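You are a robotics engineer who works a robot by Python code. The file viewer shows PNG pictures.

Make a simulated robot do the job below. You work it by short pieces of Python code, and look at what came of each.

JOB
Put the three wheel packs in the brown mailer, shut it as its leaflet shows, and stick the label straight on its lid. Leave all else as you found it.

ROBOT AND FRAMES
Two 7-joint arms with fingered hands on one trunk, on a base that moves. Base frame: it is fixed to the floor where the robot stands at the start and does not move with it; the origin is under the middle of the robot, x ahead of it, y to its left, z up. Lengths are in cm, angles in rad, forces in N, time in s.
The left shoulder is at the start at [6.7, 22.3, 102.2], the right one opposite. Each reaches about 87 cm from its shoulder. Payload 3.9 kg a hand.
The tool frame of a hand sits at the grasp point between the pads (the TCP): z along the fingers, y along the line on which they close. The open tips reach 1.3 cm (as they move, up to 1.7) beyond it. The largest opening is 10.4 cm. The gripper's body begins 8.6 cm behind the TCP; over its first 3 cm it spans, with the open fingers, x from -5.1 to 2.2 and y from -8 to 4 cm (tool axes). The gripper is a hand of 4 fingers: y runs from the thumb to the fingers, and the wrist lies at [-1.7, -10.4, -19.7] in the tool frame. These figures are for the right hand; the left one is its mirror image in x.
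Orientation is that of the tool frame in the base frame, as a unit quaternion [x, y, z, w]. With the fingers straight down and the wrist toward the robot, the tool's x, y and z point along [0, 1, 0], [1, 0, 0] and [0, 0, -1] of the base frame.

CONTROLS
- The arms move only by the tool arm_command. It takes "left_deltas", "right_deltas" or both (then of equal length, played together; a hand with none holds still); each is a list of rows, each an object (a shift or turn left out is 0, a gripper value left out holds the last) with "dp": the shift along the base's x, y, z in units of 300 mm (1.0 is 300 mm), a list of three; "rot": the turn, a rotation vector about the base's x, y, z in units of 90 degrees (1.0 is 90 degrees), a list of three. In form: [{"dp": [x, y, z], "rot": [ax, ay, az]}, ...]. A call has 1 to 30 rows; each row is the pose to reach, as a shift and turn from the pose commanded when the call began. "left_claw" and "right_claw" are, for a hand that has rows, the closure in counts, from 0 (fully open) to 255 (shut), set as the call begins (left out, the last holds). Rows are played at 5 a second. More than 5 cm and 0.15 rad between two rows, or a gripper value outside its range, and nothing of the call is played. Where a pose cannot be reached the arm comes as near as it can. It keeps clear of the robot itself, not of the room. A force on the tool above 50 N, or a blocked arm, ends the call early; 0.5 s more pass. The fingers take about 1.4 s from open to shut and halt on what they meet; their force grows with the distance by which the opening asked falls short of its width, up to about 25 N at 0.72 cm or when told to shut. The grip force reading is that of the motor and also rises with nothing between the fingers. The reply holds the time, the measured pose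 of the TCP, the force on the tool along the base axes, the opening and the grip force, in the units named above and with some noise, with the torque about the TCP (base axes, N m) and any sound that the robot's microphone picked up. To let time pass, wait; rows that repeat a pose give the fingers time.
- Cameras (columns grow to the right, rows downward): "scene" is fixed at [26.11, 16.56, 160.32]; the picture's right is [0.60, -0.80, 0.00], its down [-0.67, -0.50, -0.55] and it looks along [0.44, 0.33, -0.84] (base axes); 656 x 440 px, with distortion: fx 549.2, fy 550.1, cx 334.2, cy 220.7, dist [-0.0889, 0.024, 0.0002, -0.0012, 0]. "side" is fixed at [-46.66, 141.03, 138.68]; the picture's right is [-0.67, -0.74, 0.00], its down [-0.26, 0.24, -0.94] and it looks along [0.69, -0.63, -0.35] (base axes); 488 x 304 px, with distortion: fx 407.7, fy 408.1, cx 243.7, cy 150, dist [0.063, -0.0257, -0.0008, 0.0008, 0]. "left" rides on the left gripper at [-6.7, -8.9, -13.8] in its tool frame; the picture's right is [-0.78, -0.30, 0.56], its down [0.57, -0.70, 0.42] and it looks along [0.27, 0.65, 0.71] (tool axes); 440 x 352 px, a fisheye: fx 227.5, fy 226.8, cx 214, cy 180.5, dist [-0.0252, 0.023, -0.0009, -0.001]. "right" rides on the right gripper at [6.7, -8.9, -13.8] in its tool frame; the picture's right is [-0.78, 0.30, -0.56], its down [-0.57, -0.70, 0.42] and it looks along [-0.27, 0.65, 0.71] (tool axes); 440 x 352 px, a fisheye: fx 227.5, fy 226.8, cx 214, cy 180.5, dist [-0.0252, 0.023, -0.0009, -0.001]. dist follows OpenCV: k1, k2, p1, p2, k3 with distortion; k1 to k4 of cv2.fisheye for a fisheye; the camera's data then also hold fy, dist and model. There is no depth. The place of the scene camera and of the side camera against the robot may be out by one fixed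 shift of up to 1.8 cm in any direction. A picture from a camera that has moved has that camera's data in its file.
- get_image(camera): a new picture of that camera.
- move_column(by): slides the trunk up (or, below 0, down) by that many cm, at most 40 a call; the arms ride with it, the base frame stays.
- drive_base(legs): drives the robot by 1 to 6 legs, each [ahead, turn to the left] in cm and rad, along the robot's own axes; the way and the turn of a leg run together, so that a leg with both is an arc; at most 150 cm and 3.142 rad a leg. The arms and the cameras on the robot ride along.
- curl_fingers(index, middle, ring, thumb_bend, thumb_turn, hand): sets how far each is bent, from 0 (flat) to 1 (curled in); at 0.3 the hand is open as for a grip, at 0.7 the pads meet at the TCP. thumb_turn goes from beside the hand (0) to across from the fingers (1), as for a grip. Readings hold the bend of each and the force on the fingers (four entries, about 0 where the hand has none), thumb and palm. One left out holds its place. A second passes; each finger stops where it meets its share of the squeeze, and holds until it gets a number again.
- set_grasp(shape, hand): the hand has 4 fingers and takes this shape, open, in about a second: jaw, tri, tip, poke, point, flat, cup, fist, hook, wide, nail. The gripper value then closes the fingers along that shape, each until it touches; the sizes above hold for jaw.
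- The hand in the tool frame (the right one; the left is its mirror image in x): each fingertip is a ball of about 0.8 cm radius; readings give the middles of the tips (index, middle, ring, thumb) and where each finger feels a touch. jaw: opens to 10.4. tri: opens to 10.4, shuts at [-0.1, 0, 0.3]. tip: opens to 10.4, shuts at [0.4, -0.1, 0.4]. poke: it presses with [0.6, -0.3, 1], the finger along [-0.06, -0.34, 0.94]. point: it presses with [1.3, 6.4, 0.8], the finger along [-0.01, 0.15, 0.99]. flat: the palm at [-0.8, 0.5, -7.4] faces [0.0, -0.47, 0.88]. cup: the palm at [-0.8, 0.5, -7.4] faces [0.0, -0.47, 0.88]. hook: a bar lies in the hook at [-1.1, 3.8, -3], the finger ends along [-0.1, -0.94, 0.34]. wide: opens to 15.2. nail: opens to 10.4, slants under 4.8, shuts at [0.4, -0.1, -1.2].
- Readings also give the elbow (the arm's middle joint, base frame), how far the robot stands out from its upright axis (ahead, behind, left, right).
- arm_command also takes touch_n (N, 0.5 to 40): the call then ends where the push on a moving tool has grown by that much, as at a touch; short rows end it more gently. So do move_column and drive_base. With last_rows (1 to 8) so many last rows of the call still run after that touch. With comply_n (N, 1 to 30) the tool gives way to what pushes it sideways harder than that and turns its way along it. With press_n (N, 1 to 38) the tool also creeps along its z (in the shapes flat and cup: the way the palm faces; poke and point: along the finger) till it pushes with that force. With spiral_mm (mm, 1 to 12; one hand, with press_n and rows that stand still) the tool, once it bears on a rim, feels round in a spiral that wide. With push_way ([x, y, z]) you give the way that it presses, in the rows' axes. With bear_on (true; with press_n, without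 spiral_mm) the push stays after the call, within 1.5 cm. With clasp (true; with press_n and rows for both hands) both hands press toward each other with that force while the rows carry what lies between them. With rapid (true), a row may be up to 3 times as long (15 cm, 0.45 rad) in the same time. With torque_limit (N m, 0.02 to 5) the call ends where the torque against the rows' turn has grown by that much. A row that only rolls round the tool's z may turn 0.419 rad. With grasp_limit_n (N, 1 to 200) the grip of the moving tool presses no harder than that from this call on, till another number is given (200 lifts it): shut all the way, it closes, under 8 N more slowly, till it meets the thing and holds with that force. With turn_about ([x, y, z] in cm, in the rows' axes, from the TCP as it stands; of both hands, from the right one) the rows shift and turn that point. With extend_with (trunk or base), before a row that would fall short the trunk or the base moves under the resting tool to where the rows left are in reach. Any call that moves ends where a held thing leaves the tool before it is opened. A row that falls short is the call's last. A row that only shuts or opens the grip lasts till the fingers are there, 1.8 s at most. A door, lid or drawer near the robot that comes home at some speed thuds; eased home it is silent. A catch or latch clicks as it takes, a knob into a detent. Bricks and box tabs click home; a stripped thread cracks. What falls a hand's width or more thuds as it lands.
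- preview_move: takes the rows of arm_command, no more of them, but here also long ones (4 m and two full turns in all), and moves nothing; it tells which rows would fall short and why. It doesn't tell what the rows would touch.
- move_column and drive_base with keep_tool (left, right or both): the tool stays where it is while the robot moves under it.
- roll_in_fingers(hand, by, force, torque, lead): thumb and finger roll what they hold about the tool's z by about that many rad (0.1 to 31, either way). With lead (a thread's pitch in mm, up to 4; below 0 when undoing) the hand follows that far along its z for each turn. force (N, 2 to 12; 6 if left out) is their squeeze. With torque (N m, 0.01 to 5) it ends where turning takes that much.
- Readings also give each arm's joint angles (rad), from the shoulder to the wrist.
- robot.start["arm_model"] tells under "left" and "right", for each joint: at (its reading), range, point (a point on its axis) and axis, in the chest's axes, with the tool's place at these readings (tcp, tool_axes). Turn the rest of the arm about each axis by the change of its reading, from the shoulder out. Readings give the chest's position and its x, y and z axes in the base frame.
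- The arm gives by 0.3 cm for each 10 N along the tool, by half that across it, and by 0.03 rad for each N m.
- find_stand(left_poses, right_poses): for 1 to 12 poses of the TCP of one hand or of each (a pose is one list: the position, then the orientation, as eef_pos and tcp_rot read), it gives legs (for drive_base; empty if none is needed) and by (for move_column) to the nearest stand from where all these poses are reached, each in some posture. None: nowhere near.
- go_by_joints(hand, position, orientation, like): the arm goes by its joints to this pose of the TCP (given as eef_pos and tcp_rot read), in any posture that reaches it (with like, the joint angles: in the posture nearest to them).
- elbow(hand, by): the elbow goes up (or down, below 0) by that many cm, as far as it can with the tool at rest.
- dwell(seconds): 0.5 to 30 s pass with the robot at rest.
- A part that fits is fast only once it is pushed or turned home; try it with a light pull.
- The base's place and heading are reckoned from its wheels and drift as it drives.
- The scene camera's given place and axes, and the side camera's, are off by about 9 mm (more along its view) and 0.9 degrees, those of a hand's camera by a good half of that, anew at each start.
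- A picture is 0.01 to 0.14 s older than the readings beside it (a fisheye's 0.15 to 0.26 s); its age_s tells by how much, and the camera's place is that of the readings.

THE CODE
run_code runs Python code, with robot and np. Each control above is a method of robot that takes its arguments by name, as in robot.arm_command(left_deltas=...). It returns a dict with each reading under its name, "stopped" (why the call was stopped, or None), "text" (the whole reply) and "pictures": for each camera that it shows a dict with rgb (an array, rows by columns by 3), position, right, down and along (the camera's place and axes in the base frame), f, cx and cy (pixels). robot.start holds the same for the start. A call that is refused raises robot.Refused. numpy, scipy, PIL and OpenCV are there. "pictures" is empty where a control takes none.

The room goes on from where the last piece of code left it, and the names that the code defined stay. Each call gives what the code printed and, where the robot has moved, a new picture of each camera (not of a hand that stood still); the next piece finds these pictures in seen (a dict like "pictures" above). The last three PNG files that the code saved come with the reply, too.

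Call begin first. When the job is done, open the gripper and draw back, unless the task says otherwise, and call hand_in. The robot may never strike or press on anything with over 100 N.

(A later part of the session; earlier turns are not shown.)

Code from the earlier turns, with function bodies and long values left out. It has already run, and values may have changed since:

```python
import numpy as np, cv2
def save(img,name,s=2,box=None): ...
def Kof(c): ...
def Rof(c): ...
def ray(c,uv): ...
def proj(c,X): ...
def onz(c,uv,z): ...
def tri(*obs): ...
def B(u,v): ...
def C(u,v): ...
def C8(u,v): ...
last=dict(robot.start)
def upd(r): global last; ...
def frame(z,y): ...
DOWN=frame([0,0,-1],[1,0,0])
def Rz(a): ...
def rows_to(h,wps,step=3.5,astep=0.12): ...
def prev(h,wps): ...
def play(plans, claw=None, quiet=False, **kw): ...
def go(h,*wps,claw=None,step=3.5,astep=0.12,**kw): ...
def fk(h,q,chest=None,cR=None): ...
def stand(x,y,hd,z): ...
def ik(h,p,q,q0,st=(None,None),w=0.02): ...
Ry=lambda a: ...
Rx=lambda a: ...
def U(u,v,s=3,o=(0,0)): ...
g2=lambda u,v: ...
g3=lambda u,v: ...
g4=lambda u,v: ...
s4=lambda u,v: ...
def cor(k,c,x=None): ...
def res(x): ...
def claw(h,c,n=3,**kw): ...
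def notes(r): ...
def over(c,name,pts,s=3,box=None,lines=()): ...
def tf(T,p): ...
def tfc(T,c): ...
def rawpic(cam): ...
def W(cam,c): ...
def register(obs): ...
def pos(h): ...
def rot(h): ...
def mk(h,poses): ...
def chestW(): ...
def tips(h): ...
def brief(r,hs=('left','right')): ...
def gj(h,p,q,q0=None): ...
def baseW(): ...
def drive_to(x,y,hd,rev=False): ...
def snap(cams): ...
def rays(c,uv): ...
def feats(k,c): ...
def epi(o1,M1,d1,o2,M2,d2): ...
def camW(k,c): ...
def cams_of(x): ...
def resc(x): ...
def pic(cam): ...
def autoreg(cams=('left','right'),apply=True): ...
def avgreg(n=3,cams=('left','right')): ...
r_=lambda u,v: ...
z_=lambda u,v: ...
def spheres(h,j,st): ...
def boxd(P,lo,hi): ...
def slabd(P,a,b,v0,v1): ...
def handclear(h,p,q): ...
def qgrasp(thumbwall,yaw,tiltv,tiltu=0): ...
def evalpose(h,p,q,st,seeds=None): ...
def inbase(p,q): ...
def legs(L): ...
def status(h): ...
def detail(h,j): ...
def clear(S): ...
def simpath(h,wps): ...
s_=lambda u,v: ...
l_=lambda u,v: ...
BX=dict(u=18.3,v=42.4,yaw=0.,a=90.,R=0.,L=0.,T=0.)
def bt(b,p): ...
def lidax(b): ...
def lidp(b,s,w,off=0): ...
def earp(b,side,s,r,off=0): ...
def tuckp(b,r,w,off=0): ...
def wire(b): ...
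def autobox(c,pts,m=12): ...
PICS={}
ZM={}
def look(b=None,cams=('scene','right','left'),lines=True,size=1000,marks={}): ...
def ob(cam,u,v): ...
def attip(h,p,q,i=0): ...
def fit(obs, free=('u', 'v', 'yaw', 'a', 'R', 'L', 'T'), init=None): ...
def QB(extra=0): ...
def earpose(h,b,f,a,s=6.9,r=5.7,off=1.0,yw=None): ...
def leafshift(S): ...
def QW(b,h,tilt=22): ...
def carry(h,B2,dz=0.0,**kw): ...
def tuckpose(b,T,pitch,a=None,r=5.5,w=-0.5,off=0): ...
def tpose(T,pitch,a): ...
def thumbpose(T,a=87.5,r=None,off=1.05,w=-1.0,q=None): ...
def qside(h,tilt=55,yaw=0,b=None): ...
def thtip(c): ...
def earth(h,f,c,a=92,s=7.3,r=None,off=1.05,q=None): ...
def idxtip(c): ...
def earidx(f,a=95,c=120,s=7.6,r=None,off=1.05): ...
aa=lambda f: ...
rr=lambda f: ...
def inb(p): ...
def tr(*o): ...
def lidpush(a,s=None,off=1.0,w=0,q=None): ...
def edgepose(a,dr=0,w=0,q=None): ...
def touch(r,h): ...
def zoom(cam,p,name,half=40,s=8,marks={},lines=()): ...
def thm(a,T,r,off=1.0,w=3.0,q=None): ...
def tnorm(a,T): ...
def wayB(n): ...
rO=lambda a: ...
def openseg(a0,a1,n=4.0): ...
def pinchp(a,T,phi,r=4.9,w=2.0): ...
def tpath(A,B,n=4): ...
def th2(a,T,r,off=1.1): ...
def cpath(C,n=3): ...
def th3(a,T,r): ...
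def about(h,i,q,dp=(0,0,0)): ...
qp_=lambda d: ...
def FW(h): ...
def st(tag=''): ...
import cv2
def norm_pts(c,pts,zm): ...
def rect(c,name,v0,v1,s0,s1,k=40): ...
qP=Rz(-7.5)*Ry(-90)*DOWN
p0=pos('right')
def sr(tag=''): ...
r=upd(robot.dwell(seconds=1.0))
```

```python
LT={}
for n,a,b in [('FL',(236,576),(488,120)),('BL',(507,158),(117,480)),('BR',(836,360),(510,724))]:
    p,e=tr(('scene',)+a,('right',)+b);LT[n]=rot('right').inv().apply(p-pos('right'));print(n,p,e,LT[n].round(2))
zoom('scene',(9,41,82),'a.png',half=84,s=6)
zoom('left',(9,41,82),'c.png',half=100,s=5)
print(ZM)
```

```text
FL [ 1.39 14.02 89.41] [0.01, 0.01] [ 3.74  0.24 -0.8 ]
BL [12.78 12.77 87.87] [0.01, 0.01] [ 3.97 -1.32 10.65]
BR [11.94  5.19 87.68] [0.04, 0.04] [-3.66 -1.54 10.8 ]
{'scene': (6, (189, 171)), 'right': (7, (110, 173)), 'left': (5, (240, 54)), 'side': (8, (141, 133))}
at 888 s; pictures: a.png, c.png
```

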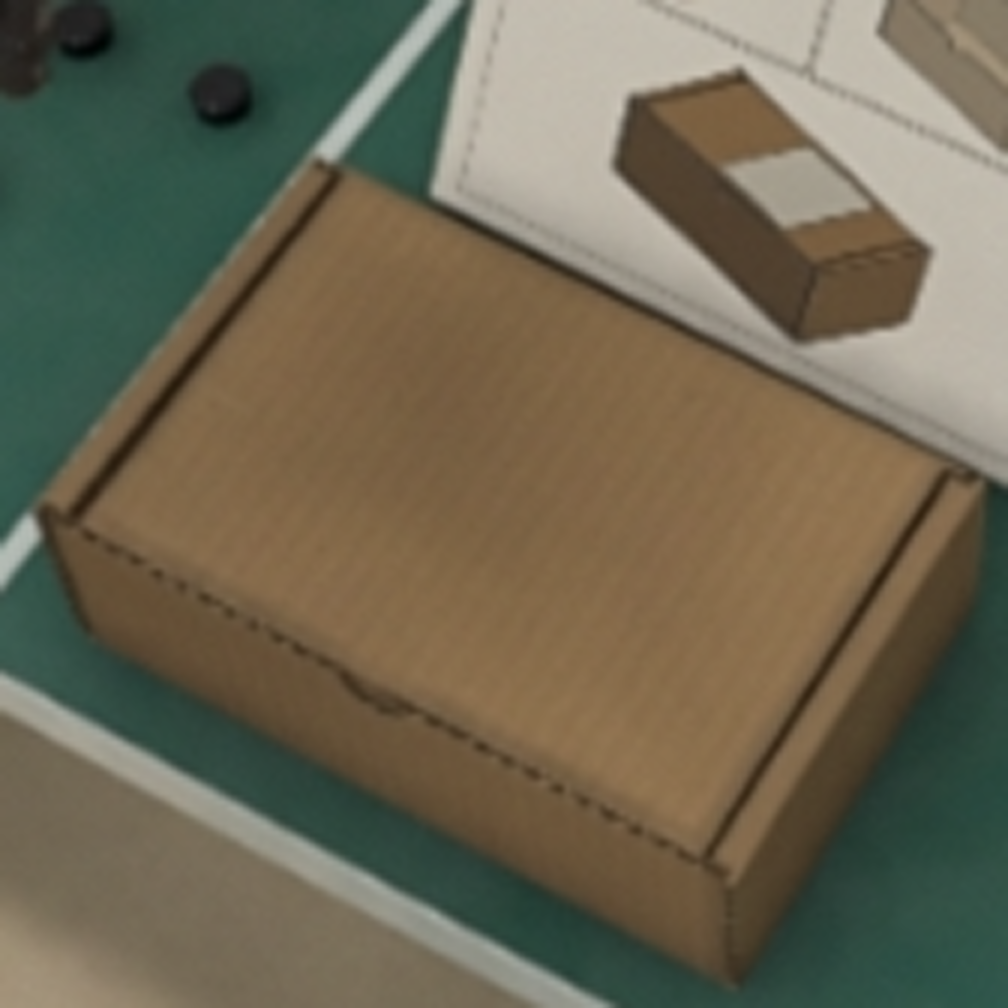

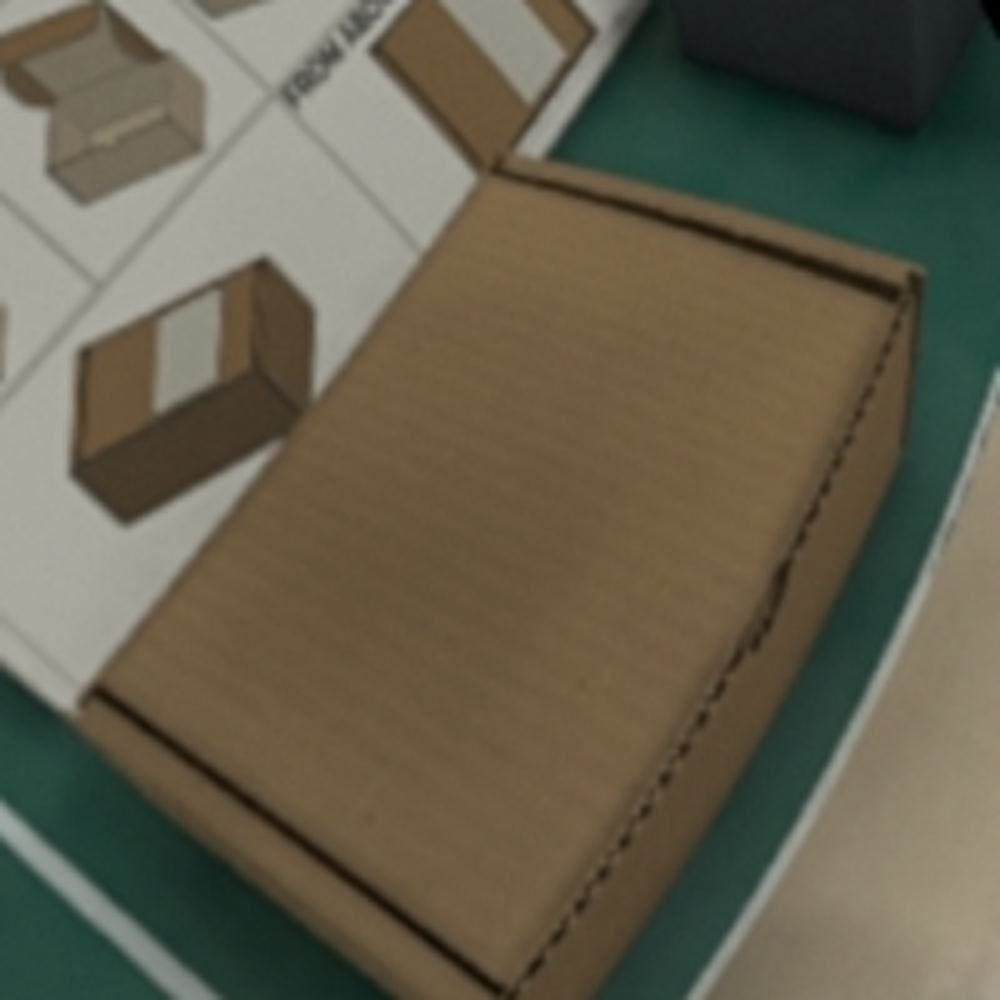

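```python
LID={}
for n,a,b in [('BL',(336,173),(96,688)),('BR',(948,472),(496,170)),('FL',(76,515),(503,992)),('FR',(711,855),(900,296))]:
    p,e=tr(('scene',)+a,('left',)+b);LID[n]=p;print(n,p,e,onz(PICS['scene'],U(*a,*ZM['scene']),82.5))
def top(c,name,z=82.5,u0=0,u1=19,v0=28,v1=54,k=38,lines=()):
    us=np.arange(u1,u0,-1/k);vs=np.arange(v1,v0,-1/k)
    P=np.stack(np.broadcast_arrays(us[:,None],vs[None,:],z),-1)
    uv=proj(c,P.reshape(-1,3)).reshape(len(us),len(vs),2).astype(np.float32)
    im=cv2.remap(c['rgb'],uv[...,0],uv[...,1],cv2.INTER_CUBIC)
    f=lambda p:(int(round((v1-p[1])*k)),int(round((u1-p[0])*k)))
    for L in lines:
        for a,b in zip(L[:-1],L[1:]): cv2.line(im,f(a),f(b),(255,0,0),1)
    save(im,name,1);return im
im=top(PICS['scene'],'a.png',lines=[[LID[k] for k in ('FL','BL','BR','FR','FL')]])
im=top(PICS['left'],'c.png',lines=[[LID[k] for k in ('FL','BL','BR','FR','FL')]])
for a,b in (('FL','BL'),('FR','BR')): d=LID[b]-LID[a];print(np.degrees(np.arctan2(d[1],d[0])))
for a,b in (('FR','FL'),('BR','BL')): d=LID[b]-LID[a];print(np.degrees(np.arctan2(d[1],d[0]))-90)
```

```text
BL [15.68 50.92 82.78] [0.02, 0.02] [15.81 51.05 82.5 ]
BR [15.52 30.99 82.64] [0.02, 0.02] [15.57 31.02 82.5 ]
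FL [ 3.03 51.02 82.39] [0.02, 0.02] [ 3.01 50.96 82.5 ]
FR [ 2.81 31.09 82.35] [0.03, 0.03] [ 2.78 31.06 82.5 ]
-0.4595943684451358
-0.46534695885582383
-0.636288373820264
-0.46518770922695296
at 888 s; pictures: a.png, c.png
```

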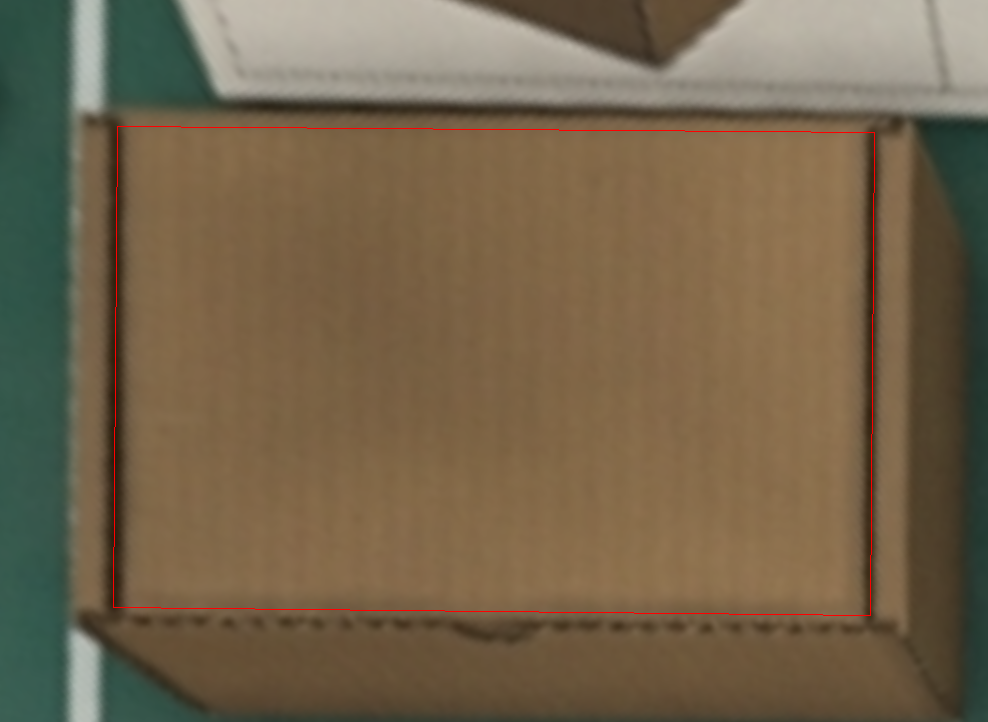

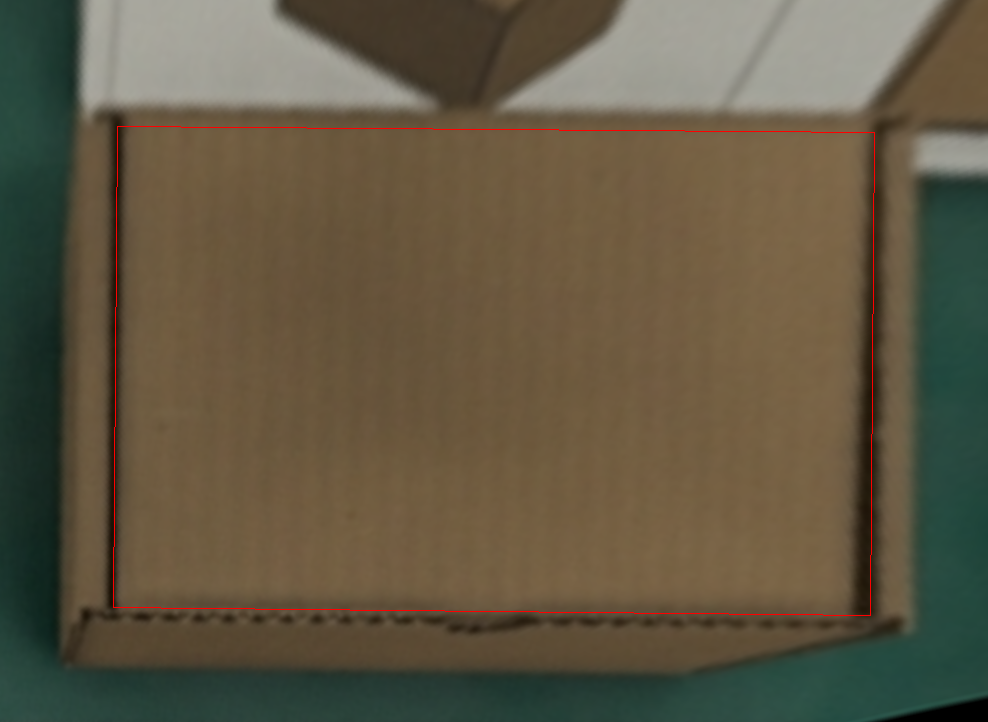

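```python
from scipy.spatial.transform import Rotation as R
LL,LWd=11.55,7.65
LOC={'FL':(-LL,LWd/2,0),'FR':(-LL,-LWd/2,0),'BL':(0,LWd/2,0),'BR':(0,-LWd/2,0)}   # origin: middle of the far edge
def fitlab(D):
    A=np.array([LOC[k] for k in D],float);B=np.array([D[k] for k in D],float)
    q,_=R.align_vectors(B-B.mean(0),A-A.mean(0));return B.mean(0)-q.apply(A.mean(0)),q
LTp,LTq=fitlab(LT)
def labpose(far,droop,yaw=-0.5):
    Q=Rz(yaw)*Ry(droop)*LTq.inv();return np.array(far,float)-Q.apply(LTp),Q
def labnow():
    return {k:pos('right')+rot('right').apply(LTp+LTq.apply(v)) for k,v in LOC.items()}
pH,qH=labpose((15.2,39.3,86.7),19)
print(pH,qH.as_matrix().round(2))
wp=[((1.5,14,91),qP),((3,27,91.5),Rz(-4)*Ry(-84)*DOWN),(pH+[0,0,1],qH),(pH,qH)]
prev('right',wp+[(pH-[0,0,4.5],qH),(pH-[5,0,4.5],qH)])
qL2=Rz(15)*QW(BX,'left',32)
pL2,_=attip('left',(14,39.3,84),qL2)
simpath('left',[((10,58,92),Rz(-50)*Ry(-20)*DOWN),(pL2+[-1,14,5],qL2),(pL2+[0,0,3],qL2),(pL2,qL2)])
```

```text
[ 4.96 39.46 90.19] [[ 0.02  0.19  0.98]
 [ 1.    0.03 -0.03]
 [-0.03  0.98 -0.19]]
every row is in reach
right fingertips at the last pose, as now bent (base frame): [[46.2, 45.8, 86.2], [46.5, 44.0, 86.2], [39.7, 41.3, 86.5], [45.8, 45.0, 84.9]]
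[10.  56.8 92. ] e0.0 [-0.03  0.79 -0.44  2.37  0.45 -1.07  0.37] [-28.  85. 101.] {'wall': 40.2, 'leaf': 13.1, 'strut': 18.8}
[10.  57.4 92. ] e0.0 [-0.09  0.89 -0.36  2.36  0.69 -0.86  0.14] [-30.  87. 103.] {'wall': 40.5, 'leaf': 13.4, 'strut': 19.4}
[10. 58. 92.] e0.0 [-0.11  0.99 -0.3   2.33  1.03 -0.71 -0.18] [-30.  89. 106.] {'wall': 40.9, 'leaf': 13.9, 'strut': 19.7}
[11.2 56.5 91.1] e0.0 [-0.02  0.95 -0.3   2.21  1.34 -0.72 -0.5 ] [-28.  88. 105.] {'wall': 40.0, 'leaf': 12.1, 'strut': 17.8}
[12.5 55.  90.2] e0.0 [ 0.06  0.86 -0.29  2.06  1.59 -0.83 -0.81] [-26.  86. 103.] {'wall': 39.1, 'leaf': 10.5, 'strut': 16.1}
[13.7 53.6 89.4] e0.0 [ 0.16  0.76 -0.28  1.89  1.76 -0.98 -1.05] [-23.  84. 101.] {'wall': 38.2, 'leaf': 9.2, 'strut': 14.5}
[14.  48.9 88.7] e0.0 [ 0.21  0.69 -0.38  1.89  1.65 -0.91 -0.98] [-21.  82. 100.] {'wall': 37.9, 'leaf': 8.5, 'strut': 12.4}
[14.4 44.2 88. ] e0.0 [ 0.26  0.62 -0.48  1.87  1.53 -0.84 -0.91] [-20.  80. 100.] {'wall': 37.5, 'leaf': 7.8, 'strut': 11.7}
[14.7 39.6 87.4] e0.0 [ 0.32  0.53 -0.57  1.82  1.42 -0.79 -0.84] [-18.  78.  99.] {'wall': 37.2, 'leaf': 7.2, 'strut': 11.9}
[14.7 39.6 84.4] e0.0 [ 0.31  0.5  -0.58  1.75  1.46 -0.78 -0.94] [-19.  77.  98.] {'wall': 37.2, 'leaf': 5.7, 'strut': 12.5}
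at 888 s; pictures: scene, side
```

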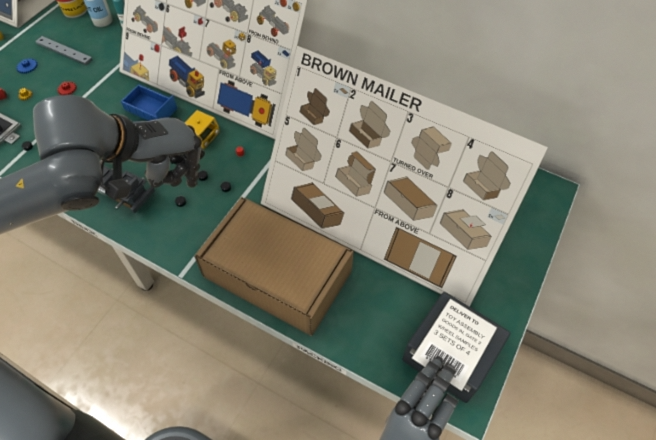

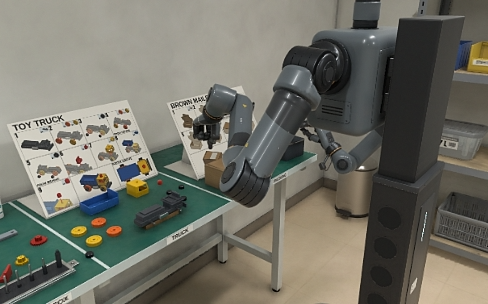

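```python
r=go('left',((10,58,92),Rz(-50)*Ry(-20)*DOWN),((13,55,88.5),qL2))
status('left')
r=go('right',*wp,step=1.8,astep=0.06);r=upd(robot.dwell(seconds=0.8));sr();status('right')
def lablines():
    L=labnow();return [np.array([L[k] for k in ('FL','BL','BR','FR','FL')])]
zoom('scene',(9,40,86),'a.png',half=70,s=7,lines=lablines());zoom('right',(10,39,87),'b.png',half=70,s=7,lines=lablines());zoom('left',(6,39,87),'c.png',half=80,s=6,lines=lablines())
```

```text
t 890.3 stopped=None
 left p[12.96 55.2  88.62] z[ 0.13 -0.51 -0.85] y[ 0.21 -0.82  0.53] F[0.3 0.4 0.3] w0.00 g0.0 ff[0.0, 0.2, 0.0, 0.1, 0.0, 0.0]
left j [ 0.16  0.87 -0.32  1.88  1.89 -0.92 -1.12] elbow [-23.  86. 103.] {'wall': 38.7, 'leaf': 9.5, 'strut': 15.8, 'leaf2': 25.7, 'table': 12.1, 'lid': -0.5, 'printer': 36.0} chest z 121.98
t 894.8 stopped=None
 right p[ 5.06 39.45 90.13] z[ 0.98 -0.03 -0.2 ] y[0.2  0.03 0.98] F[-0.2 -0.4  0.4] w0.00 g7.1 ff[3.7, 3.0, 0.0, 0.0, 6.6, 0.0]
 [ 5.07 39.47 90.15] [-0.5  0.2 -0.1] [0.02 0.01 0.  ] [3.7, 2.8, 0.0, 0.0, 6.6, 0.1] [[0.81, 0.1, 0.25], [-1.13, 0.0, 0.38], None, [-0.17, -0.02, 0.27]] []
right j [-0.02  0.49 -1.07  1.61 -2.   -1.29  2.16] elbow [-31.   9.  95.] {'wall': 52.9, 'leaf': 18.1, 'strut': 26.7, 'leaf2': 39.0, 'table': 9.9, 'lid': 13.7, 'printer': 18.3} chest z 121.98
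at 896 s; pictures: scene, right, left, side, a.png, b.png, c.png
```

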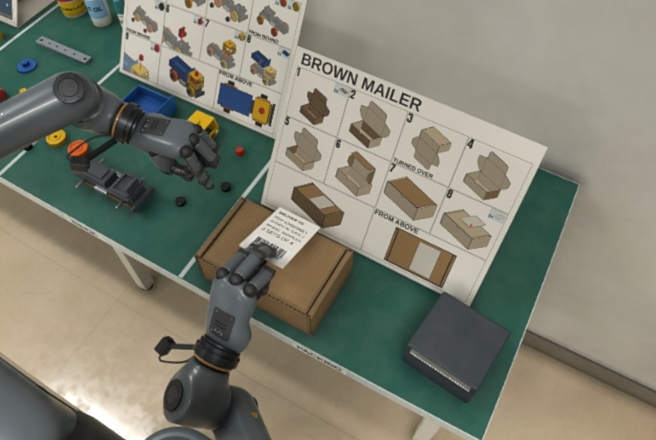

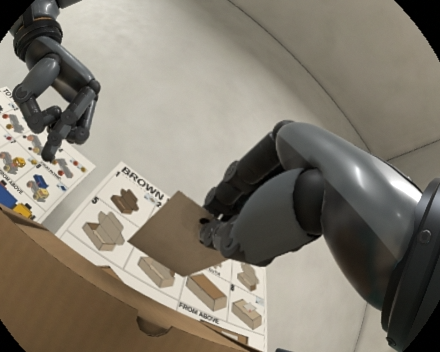

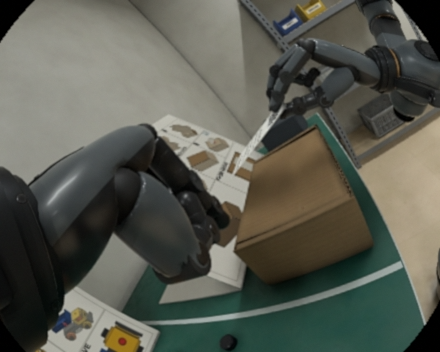

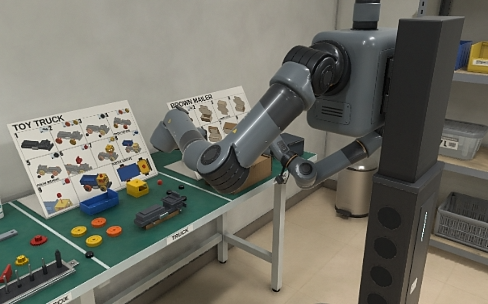

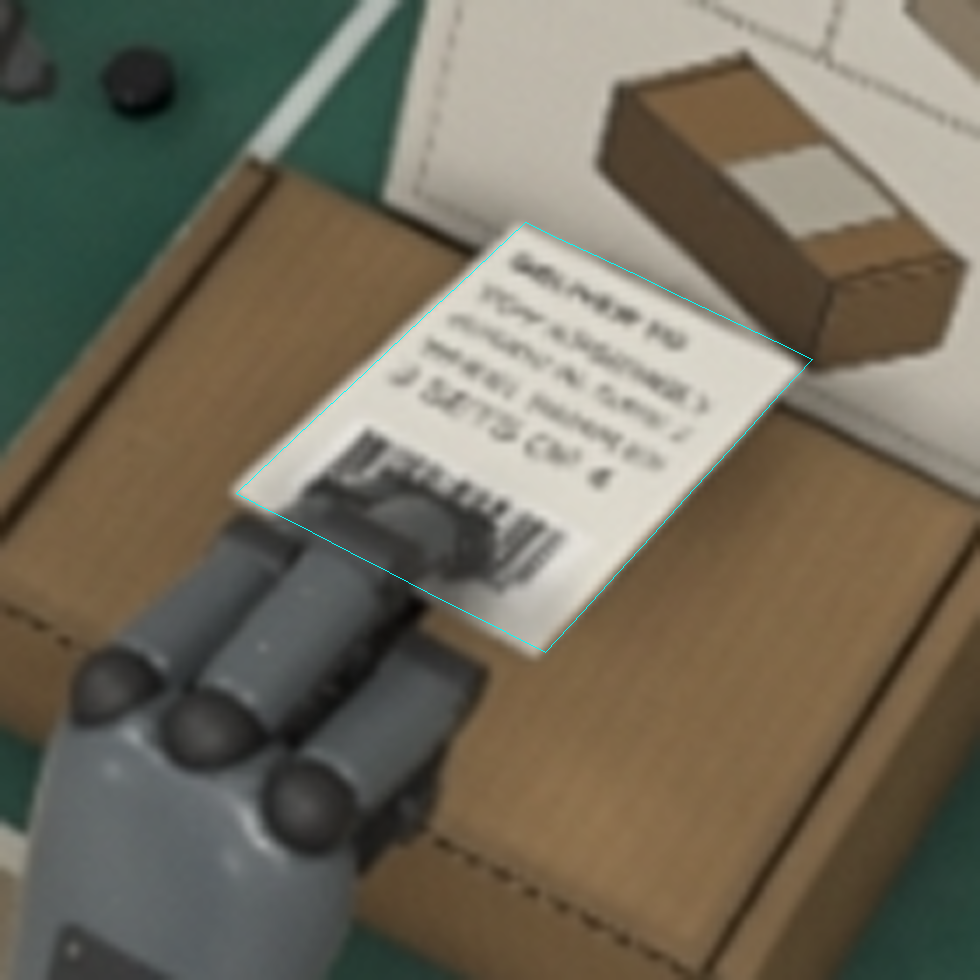

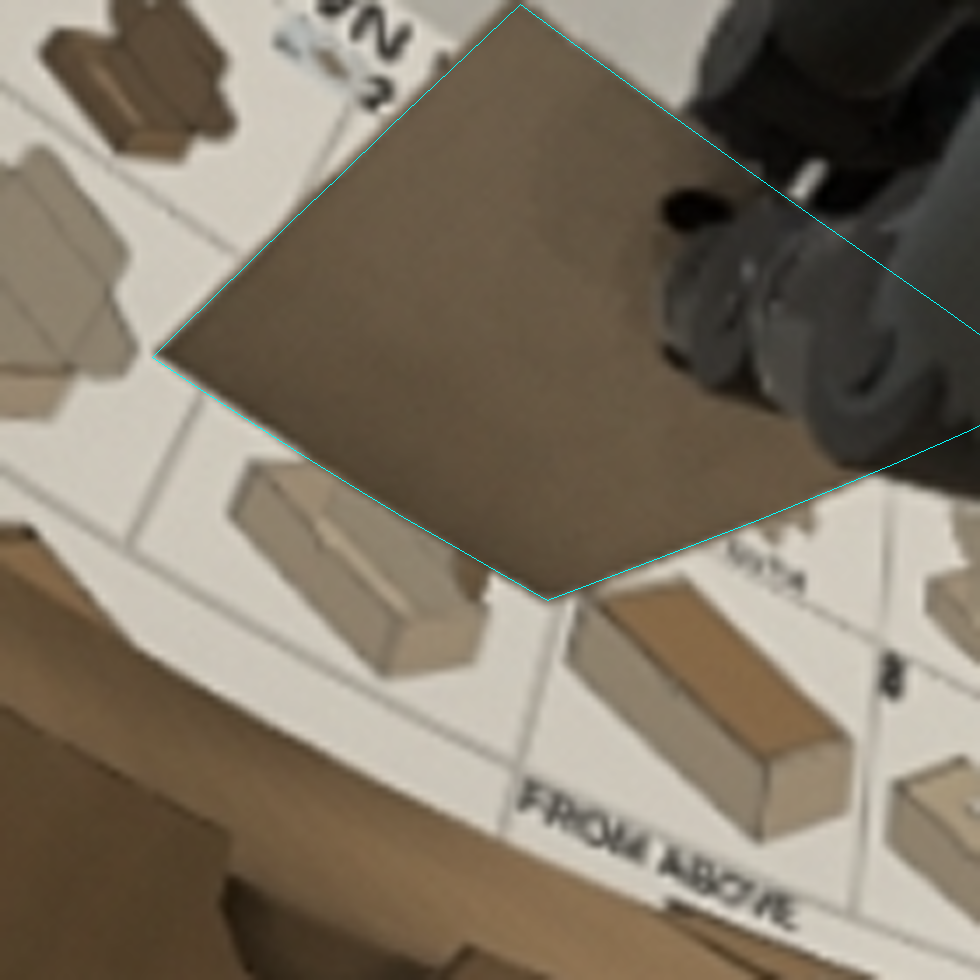

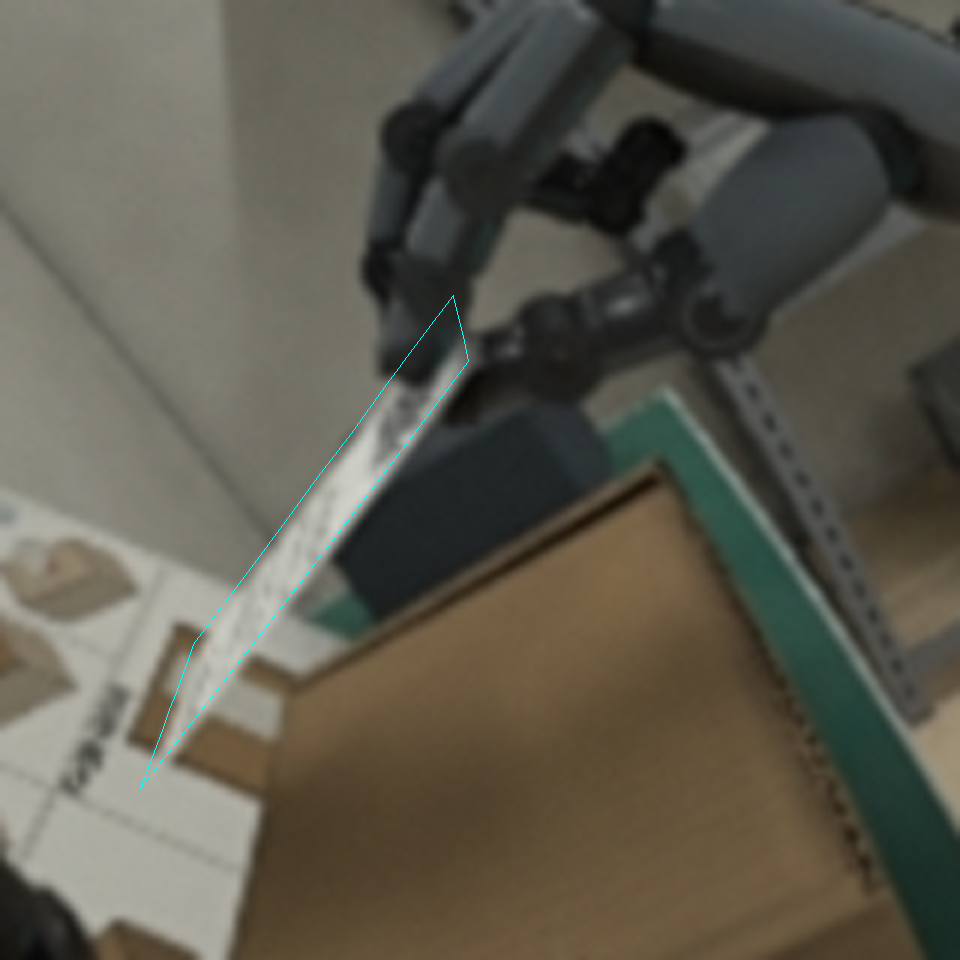

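```python
TH=[]
for uv in [(450,425),(500,402),(560,402),(600,372),(660,352),(720,352),(770,315),(860,260)]:
    o,d=ray(PICS['left'],U(*uv,*ZM['left']));p=o+d*(39.6-o[1])/d[1];t=rot('right').inv().apply(p-pos('right'));TH.append(t);print(uv,p.round(2),t.round(2))
TH=np.array(TH)
for dr in (9,10,12,14,16,19):
    p,q=labpose((15.2,39.3,82.75),dr);P=p+q.apply(TH)
    print(dr,p.round(2),[(round(a[0],1),round(a[2],1)) for a in P.tolist()])
for n,a,b in [('BL',(521,222),(156,354)),('BR',(806,366),(549,598)),('FL',(231,493),(518,0))]:
    p,e=tr(('scene',)+a,('right',)+b);print(n,p,e,labnow()[n].round(2))
```

```text
(450, 425) [ 5.83 39.6  88.75] [ 0.19 -1.22  1.02]
(500, 402) [ 4.63 39.6  88.58] [ 0.17 -1.62 -0.12]
(560, 402) [ 3.54 39.6  87.88] [ 0.17 -2.52 -1.05]
(600, 372) [ 2.44 39.6  87.96] [ 0.15 -2.66 -2.14]
(660, 352) [ 1.09 39.6  87.63] [ 0.13 -3.25 -3.41]
(720, 352) [-0.05 39.6  86.94] [ 0.13 -4.15 -4.38]
(770, 315) [-1.44 39.6  87.05] [ 0.1  -4.33 -5.77]
(860, 260) [-3.85 39.6  87.02] [ 0.05 -4.83 -8.13]
9 [ 4.51 39.47 84.41] [(5.5, 83.2), (4.4, 82.8), (3.4, 81.9), (2.3, 81.8), (1.0, 81.2), (0.0, 80.3), (-1.3, 80.2), (-3.7, 79.8)]
10 [ 4.54 39.47 84.59] [(5.5, 83.3), (4.4, 83.0), (3.4, 82.1), (2.3, 82.0), (1.0, 81.5), (0.0, 80.6), (-1.4, 80.5), (-3.8, 80.1)]
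12 [ 4.61 39.47 84.96] [(5.5, 83.7), (4.4, 83.4), (3.4, 82.5), (2.3, 82.5), (1.0, 82.0), (-0.1, 81.1), (-1.5, 81.1), (-3.9, 80.7)]
14 [ 4.69 39.47 85.33] [(5.6, 84.0), (4.4, 83.7), (3.4, 82.9), (2.3, 82.9), (1.0, 82.5), (-0.1, 81.7), (-1.5, 81.7), (-3.9, 81.4)]
16 [ 4.79 39.47 85.7 ] [(5.6, 84.3), (4.4, 84.1), (3.4, 83.3), (2.3, 83.4), (1.0, 83.0), (-0.1, 82.2), (-1.5, 82.2), (-3.9, 82.1)]
19 [ 4.96 39.46 86.24] [(5.7, 84.8), (4.5, 84.7), (3.4, 84.0), (2.3, 84.0), (1.0, 83.7), (-0.1, 83.0), (-1.5, 83.1), (-4.0, 83.1)]
BL [15.23 43.14 86.7 ] [0.03, 0.03] [15.33 43.12 86.63]
BR [15.04 35.52 86.65] [0.03, 0.03] [15.26 35.47 86.64]
FL [ 4.37 43.29 90.43] [0.02, 0.02] [ 4.42 43.23 90.42]
at 896 s; pictures: none, as the robot has not moved
```

```python
LL=11.47
LOC={'FL':(-LL,LWd/2,0),'FR':(-LL,-LWd/2,0),'BL':(0,LWd/2,0),'BR':(0,-LWd/2,0)}
LT2={}
for n,a,b in [('BL',(521,222),(156,354)),('BR',(806,366),(549,598)),('FL',(231,493),(518,0))]:
    p,e=tr(('scene',)+a,('right',)+b);LT2[n]=rot('right').inv().apply(p-pos('right'))
LTp,LTq=fitlab({k:(LT[k]*0.3+LT2[k]*0.7) for k in LT})
pH,qH=labpose((15.25,39.3,83.6),15)
r=go('right',(pH,qH),step=0.7,astep=0.03);r=go('right',(pH,qH));r=upd(robot.dwell(seconds=0.8));sr()
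print({k:v.round(2) for k,v in labnow().items()})
zoom('scene',(9,40,84),'a.png',half=70,s=7,lines=lablines());zoom('right',(10,39,85),'b.png',half=70,s=7,lines=lablines());zoom('left',(8,39,84),'c.png',half=70,s=7,lines=lablines())
```

```text
t 897.1 stopped=None
 right p[ 4.83 39.29 86.19] z[ 0.99 -0.02 -0.12] y[0.13 0.03 0.99] F[-0.4  0.1  0.5] w0.00 g6.8 ff[3.1, 2.6, 0.0, 0.1, 5.8, 0.0]
t 897.6 stopped=None
 right p[ 5.18 39.49 86.51] z[ 0.99 -0.02 -0.14] y[0.14 0.04 0.99] F[ 0.4  0.8 -1.1] w0.00 g6.9 ff[3.1, 2.7, 0.0, 0.0, 5.8, 0.1]
 [ 5.16 39.47 86.5 ] [-0.2 -0.4  0.5] [-0.03  0.01  0.02] [3.1, 2.6, 0.0, 0.1, 5.8, 0.0] [[0.79, 0.11, 0.35], [-1.07, -0.02, 0.37], None, [0.01, 0.02, 0.33]] []
{'FL': array([ 4.44, 43.28, 86.7 ]), 'FR': array([ 4.39, 35.63, 86.71]), 'BL': array([15.5 , 43.2 , 83.65]), 'BR': array([15.44, 35.55, 83.66])}
at 898 s; pictures: scene, right, side, a.png, b.png, c.png
```

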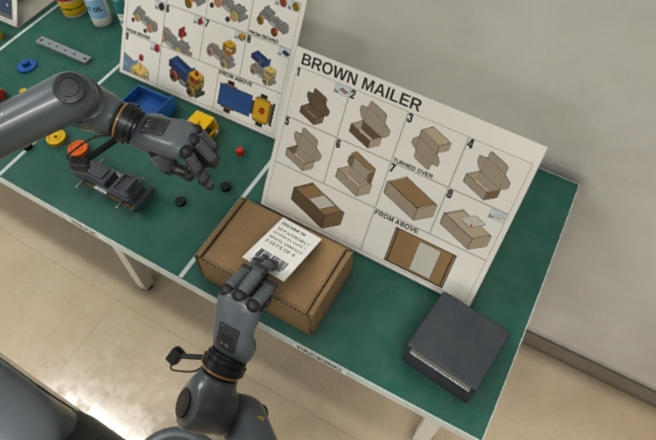

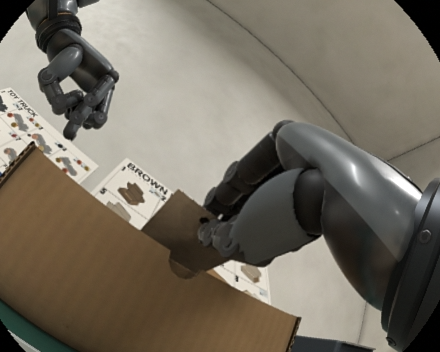

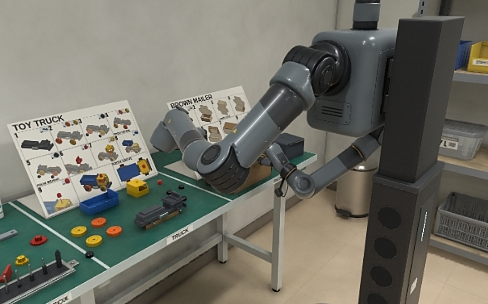

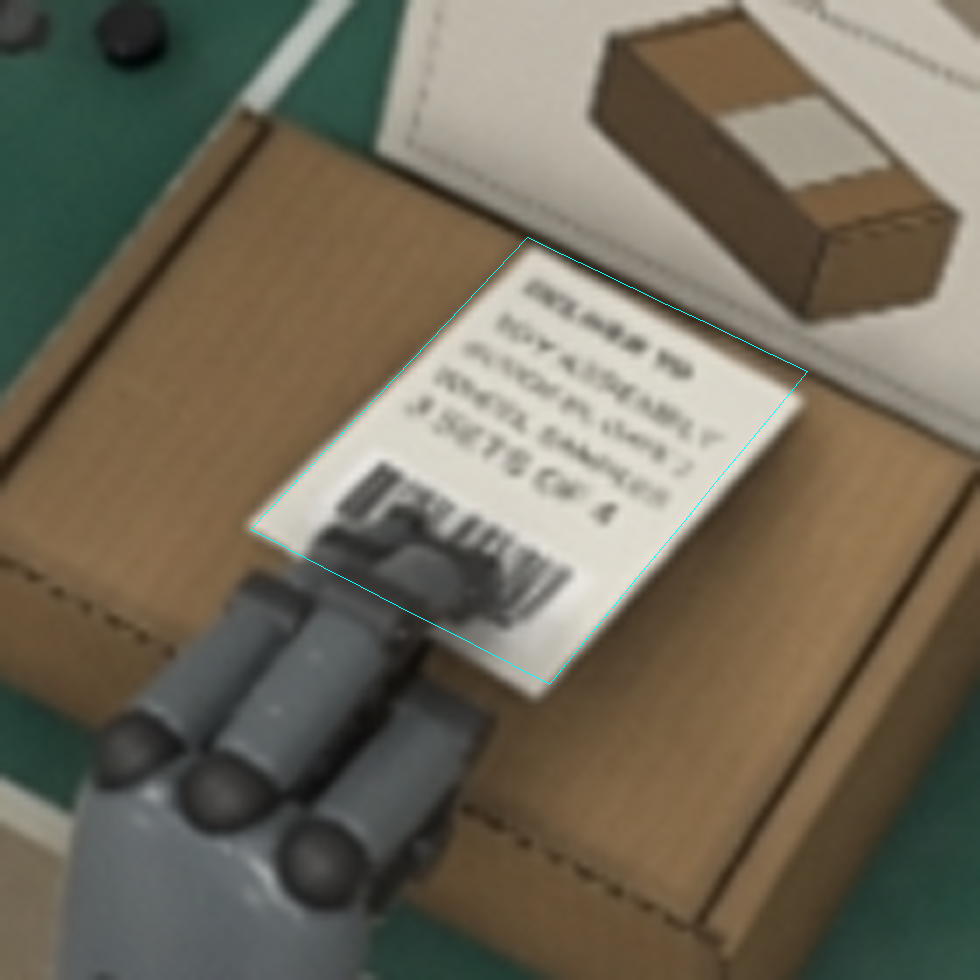

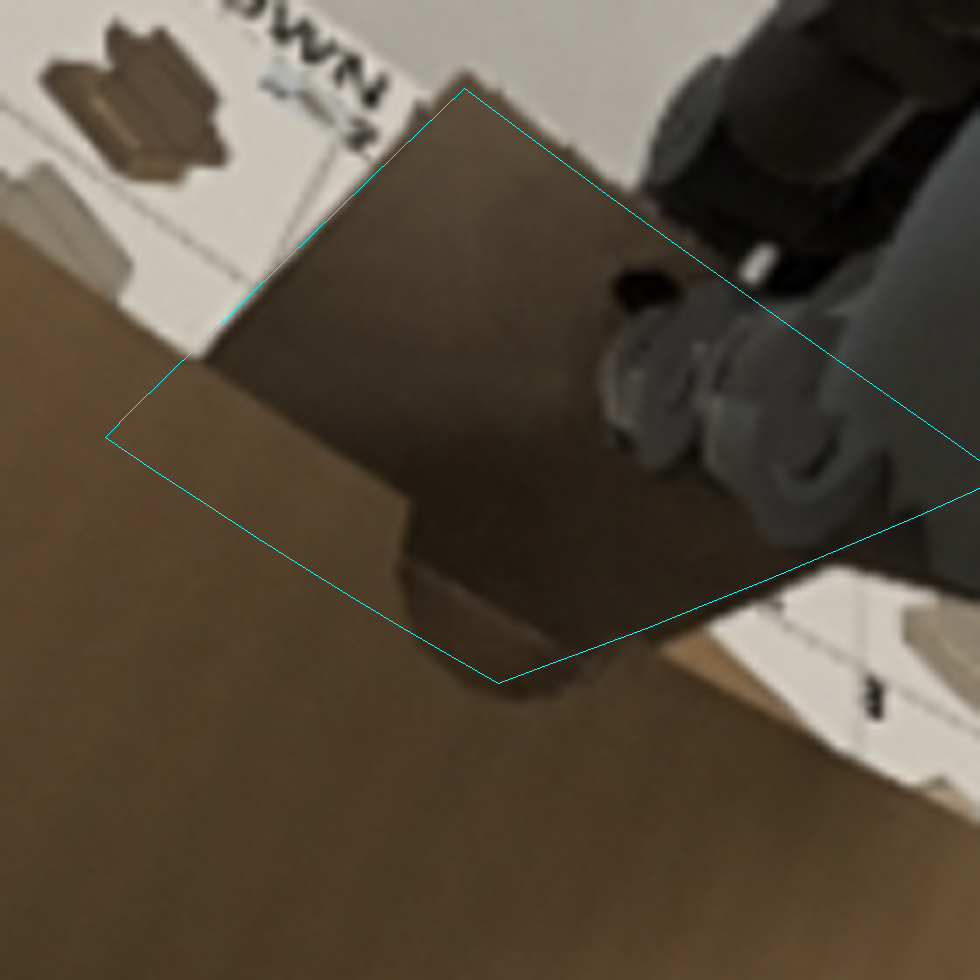

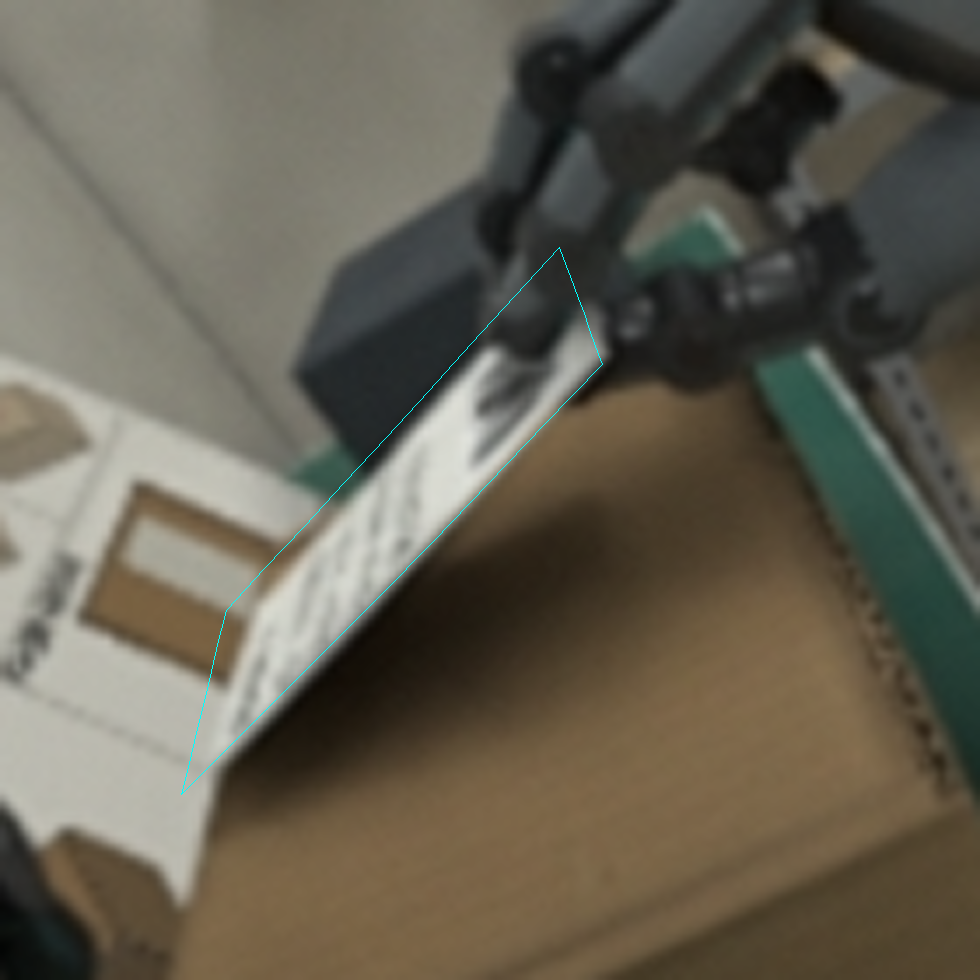

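```python
obs={'BL':[('scene',534,247),('left',215,778)],'BR':[('scene',806,401),('left',255,605)],'FL':[('scene',247,524),('left',606,352),('right',468,70)],'FR':[('scene',538,699)]}
from scipy.optimize import least_squares
def fitobs(obs,x0=None):
    def res(x):
        q=Rz(x[3])*Ry(x[4])*Rx(x[5]);o=[]
        for k,L in obs.items():
            P=x[:3]+q.apply(LOC[k])
            for c,u,v in L:
                o0,d=ray(PICS[c],U(u,v,*ZM[c]));d=d/np.linalg.norm(d);e=(P-o0)-d*((P-o0)@d);o+=list(e*(1 if c!='left' else 0.5))
        return np.array(o)
    s=least_squares(res,x0 if x0 is not None else [15.2,39.3,83.5,0,15,0]);x=s.x;q=Rz(x[3])*Ry(x[4])*Rx(x[5])
    print('far',x[:3].round(2),'yaw,droop,roll',x[3:].round(1),'rms',np.sqrt(np.mean(s.fun**2)).round(3),{k:(x[:3]+q.apply(v)).round(2).tolist() for k,v in LOC.items()});return x[:3],q
for k in ('BL','BR','FL'): print(k,tr(*obs[k]))
f,q=fitobs(obs)
```

```text
BL (array([15.1 , 42.87, 83.55]), [0.25, 0.25])
BR (array([14.91, 35.28, 83.29]), [0.02, 0.02])
FL (array([ 4.35, 43.34, 86.87]), [0.09, 0.09, 0.02])
far [15.13 39.1  83.39] yaw,droop,roll [-2.2 17.1  2.1] rms 0.052 {'FL': [4.36, 43.33, 86.89], 'FR': [3.99, 35.7, 86.62], 'BL': [15.32, 42.92, 83.53], 'BR': [14.95, 35.28, 83.25]}
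at 898 s; pictures: none, as the robot has not moved
```

```python
def setlab(f,q):
    global LTp,LTq
    LTp=rot('right').inv().apply(f-pos('right'));LTq=rot('right').inv()*q
setlab(f,q)
pH,qH=labpose((15.2,39.25,83.45),16)
print(pH-pos('right'))
r=go('right',(pH,qH),step=0.1,astep=0.006);r=upd(robot.dwell(seconds=1.0));sr()
print({k:v.round(2) for k,v in labnow().items()})
zoom('scene',(9,40,84),'a.png',half=70,s=7,lines=lablines());zoom('right',(10,39,85),'b.png',half=70,s=7,lines=lablines());zoom('left',(8,39,84),'c.png',half=70,s=7,lines=lablines())
```

```text
[ 0.   -0.14 -0.12]
t 900.5 stopped=None
 right p[ 5.04 39.22 86.34] z[ 0.99  0.01 -0.11] y[0.11 0.08 0.99] F[-0.6  0.8  0.4] w0.00 g7.5 ff[3.5, 3.1, 0.0, 0.0, 6.7, 0.1]
 [ 5.05 39.22 86.33] [ 0.9 -0.2  0.6] [ 0.04 -0.01  0.  ] [3.6, 3.1, 0.0, 0.0, 6.6, 0.0] [[0.81, 0.13, 0.35], [-1.06, 0.07, 0.38], None, [-0.09, 0.03, 0.41]] []
{'FL': array([ 4.11, 43.06, 86.56]), 'FR': array([ 4.03, 35.41, 86.56]), 'BL': array([15.15, 42.95, 83.46]), 'BR': array([15.07, 35.3 , 83.46])}
at 902 s; pictures: scene, right, side, a.png, b.png, c.png
```

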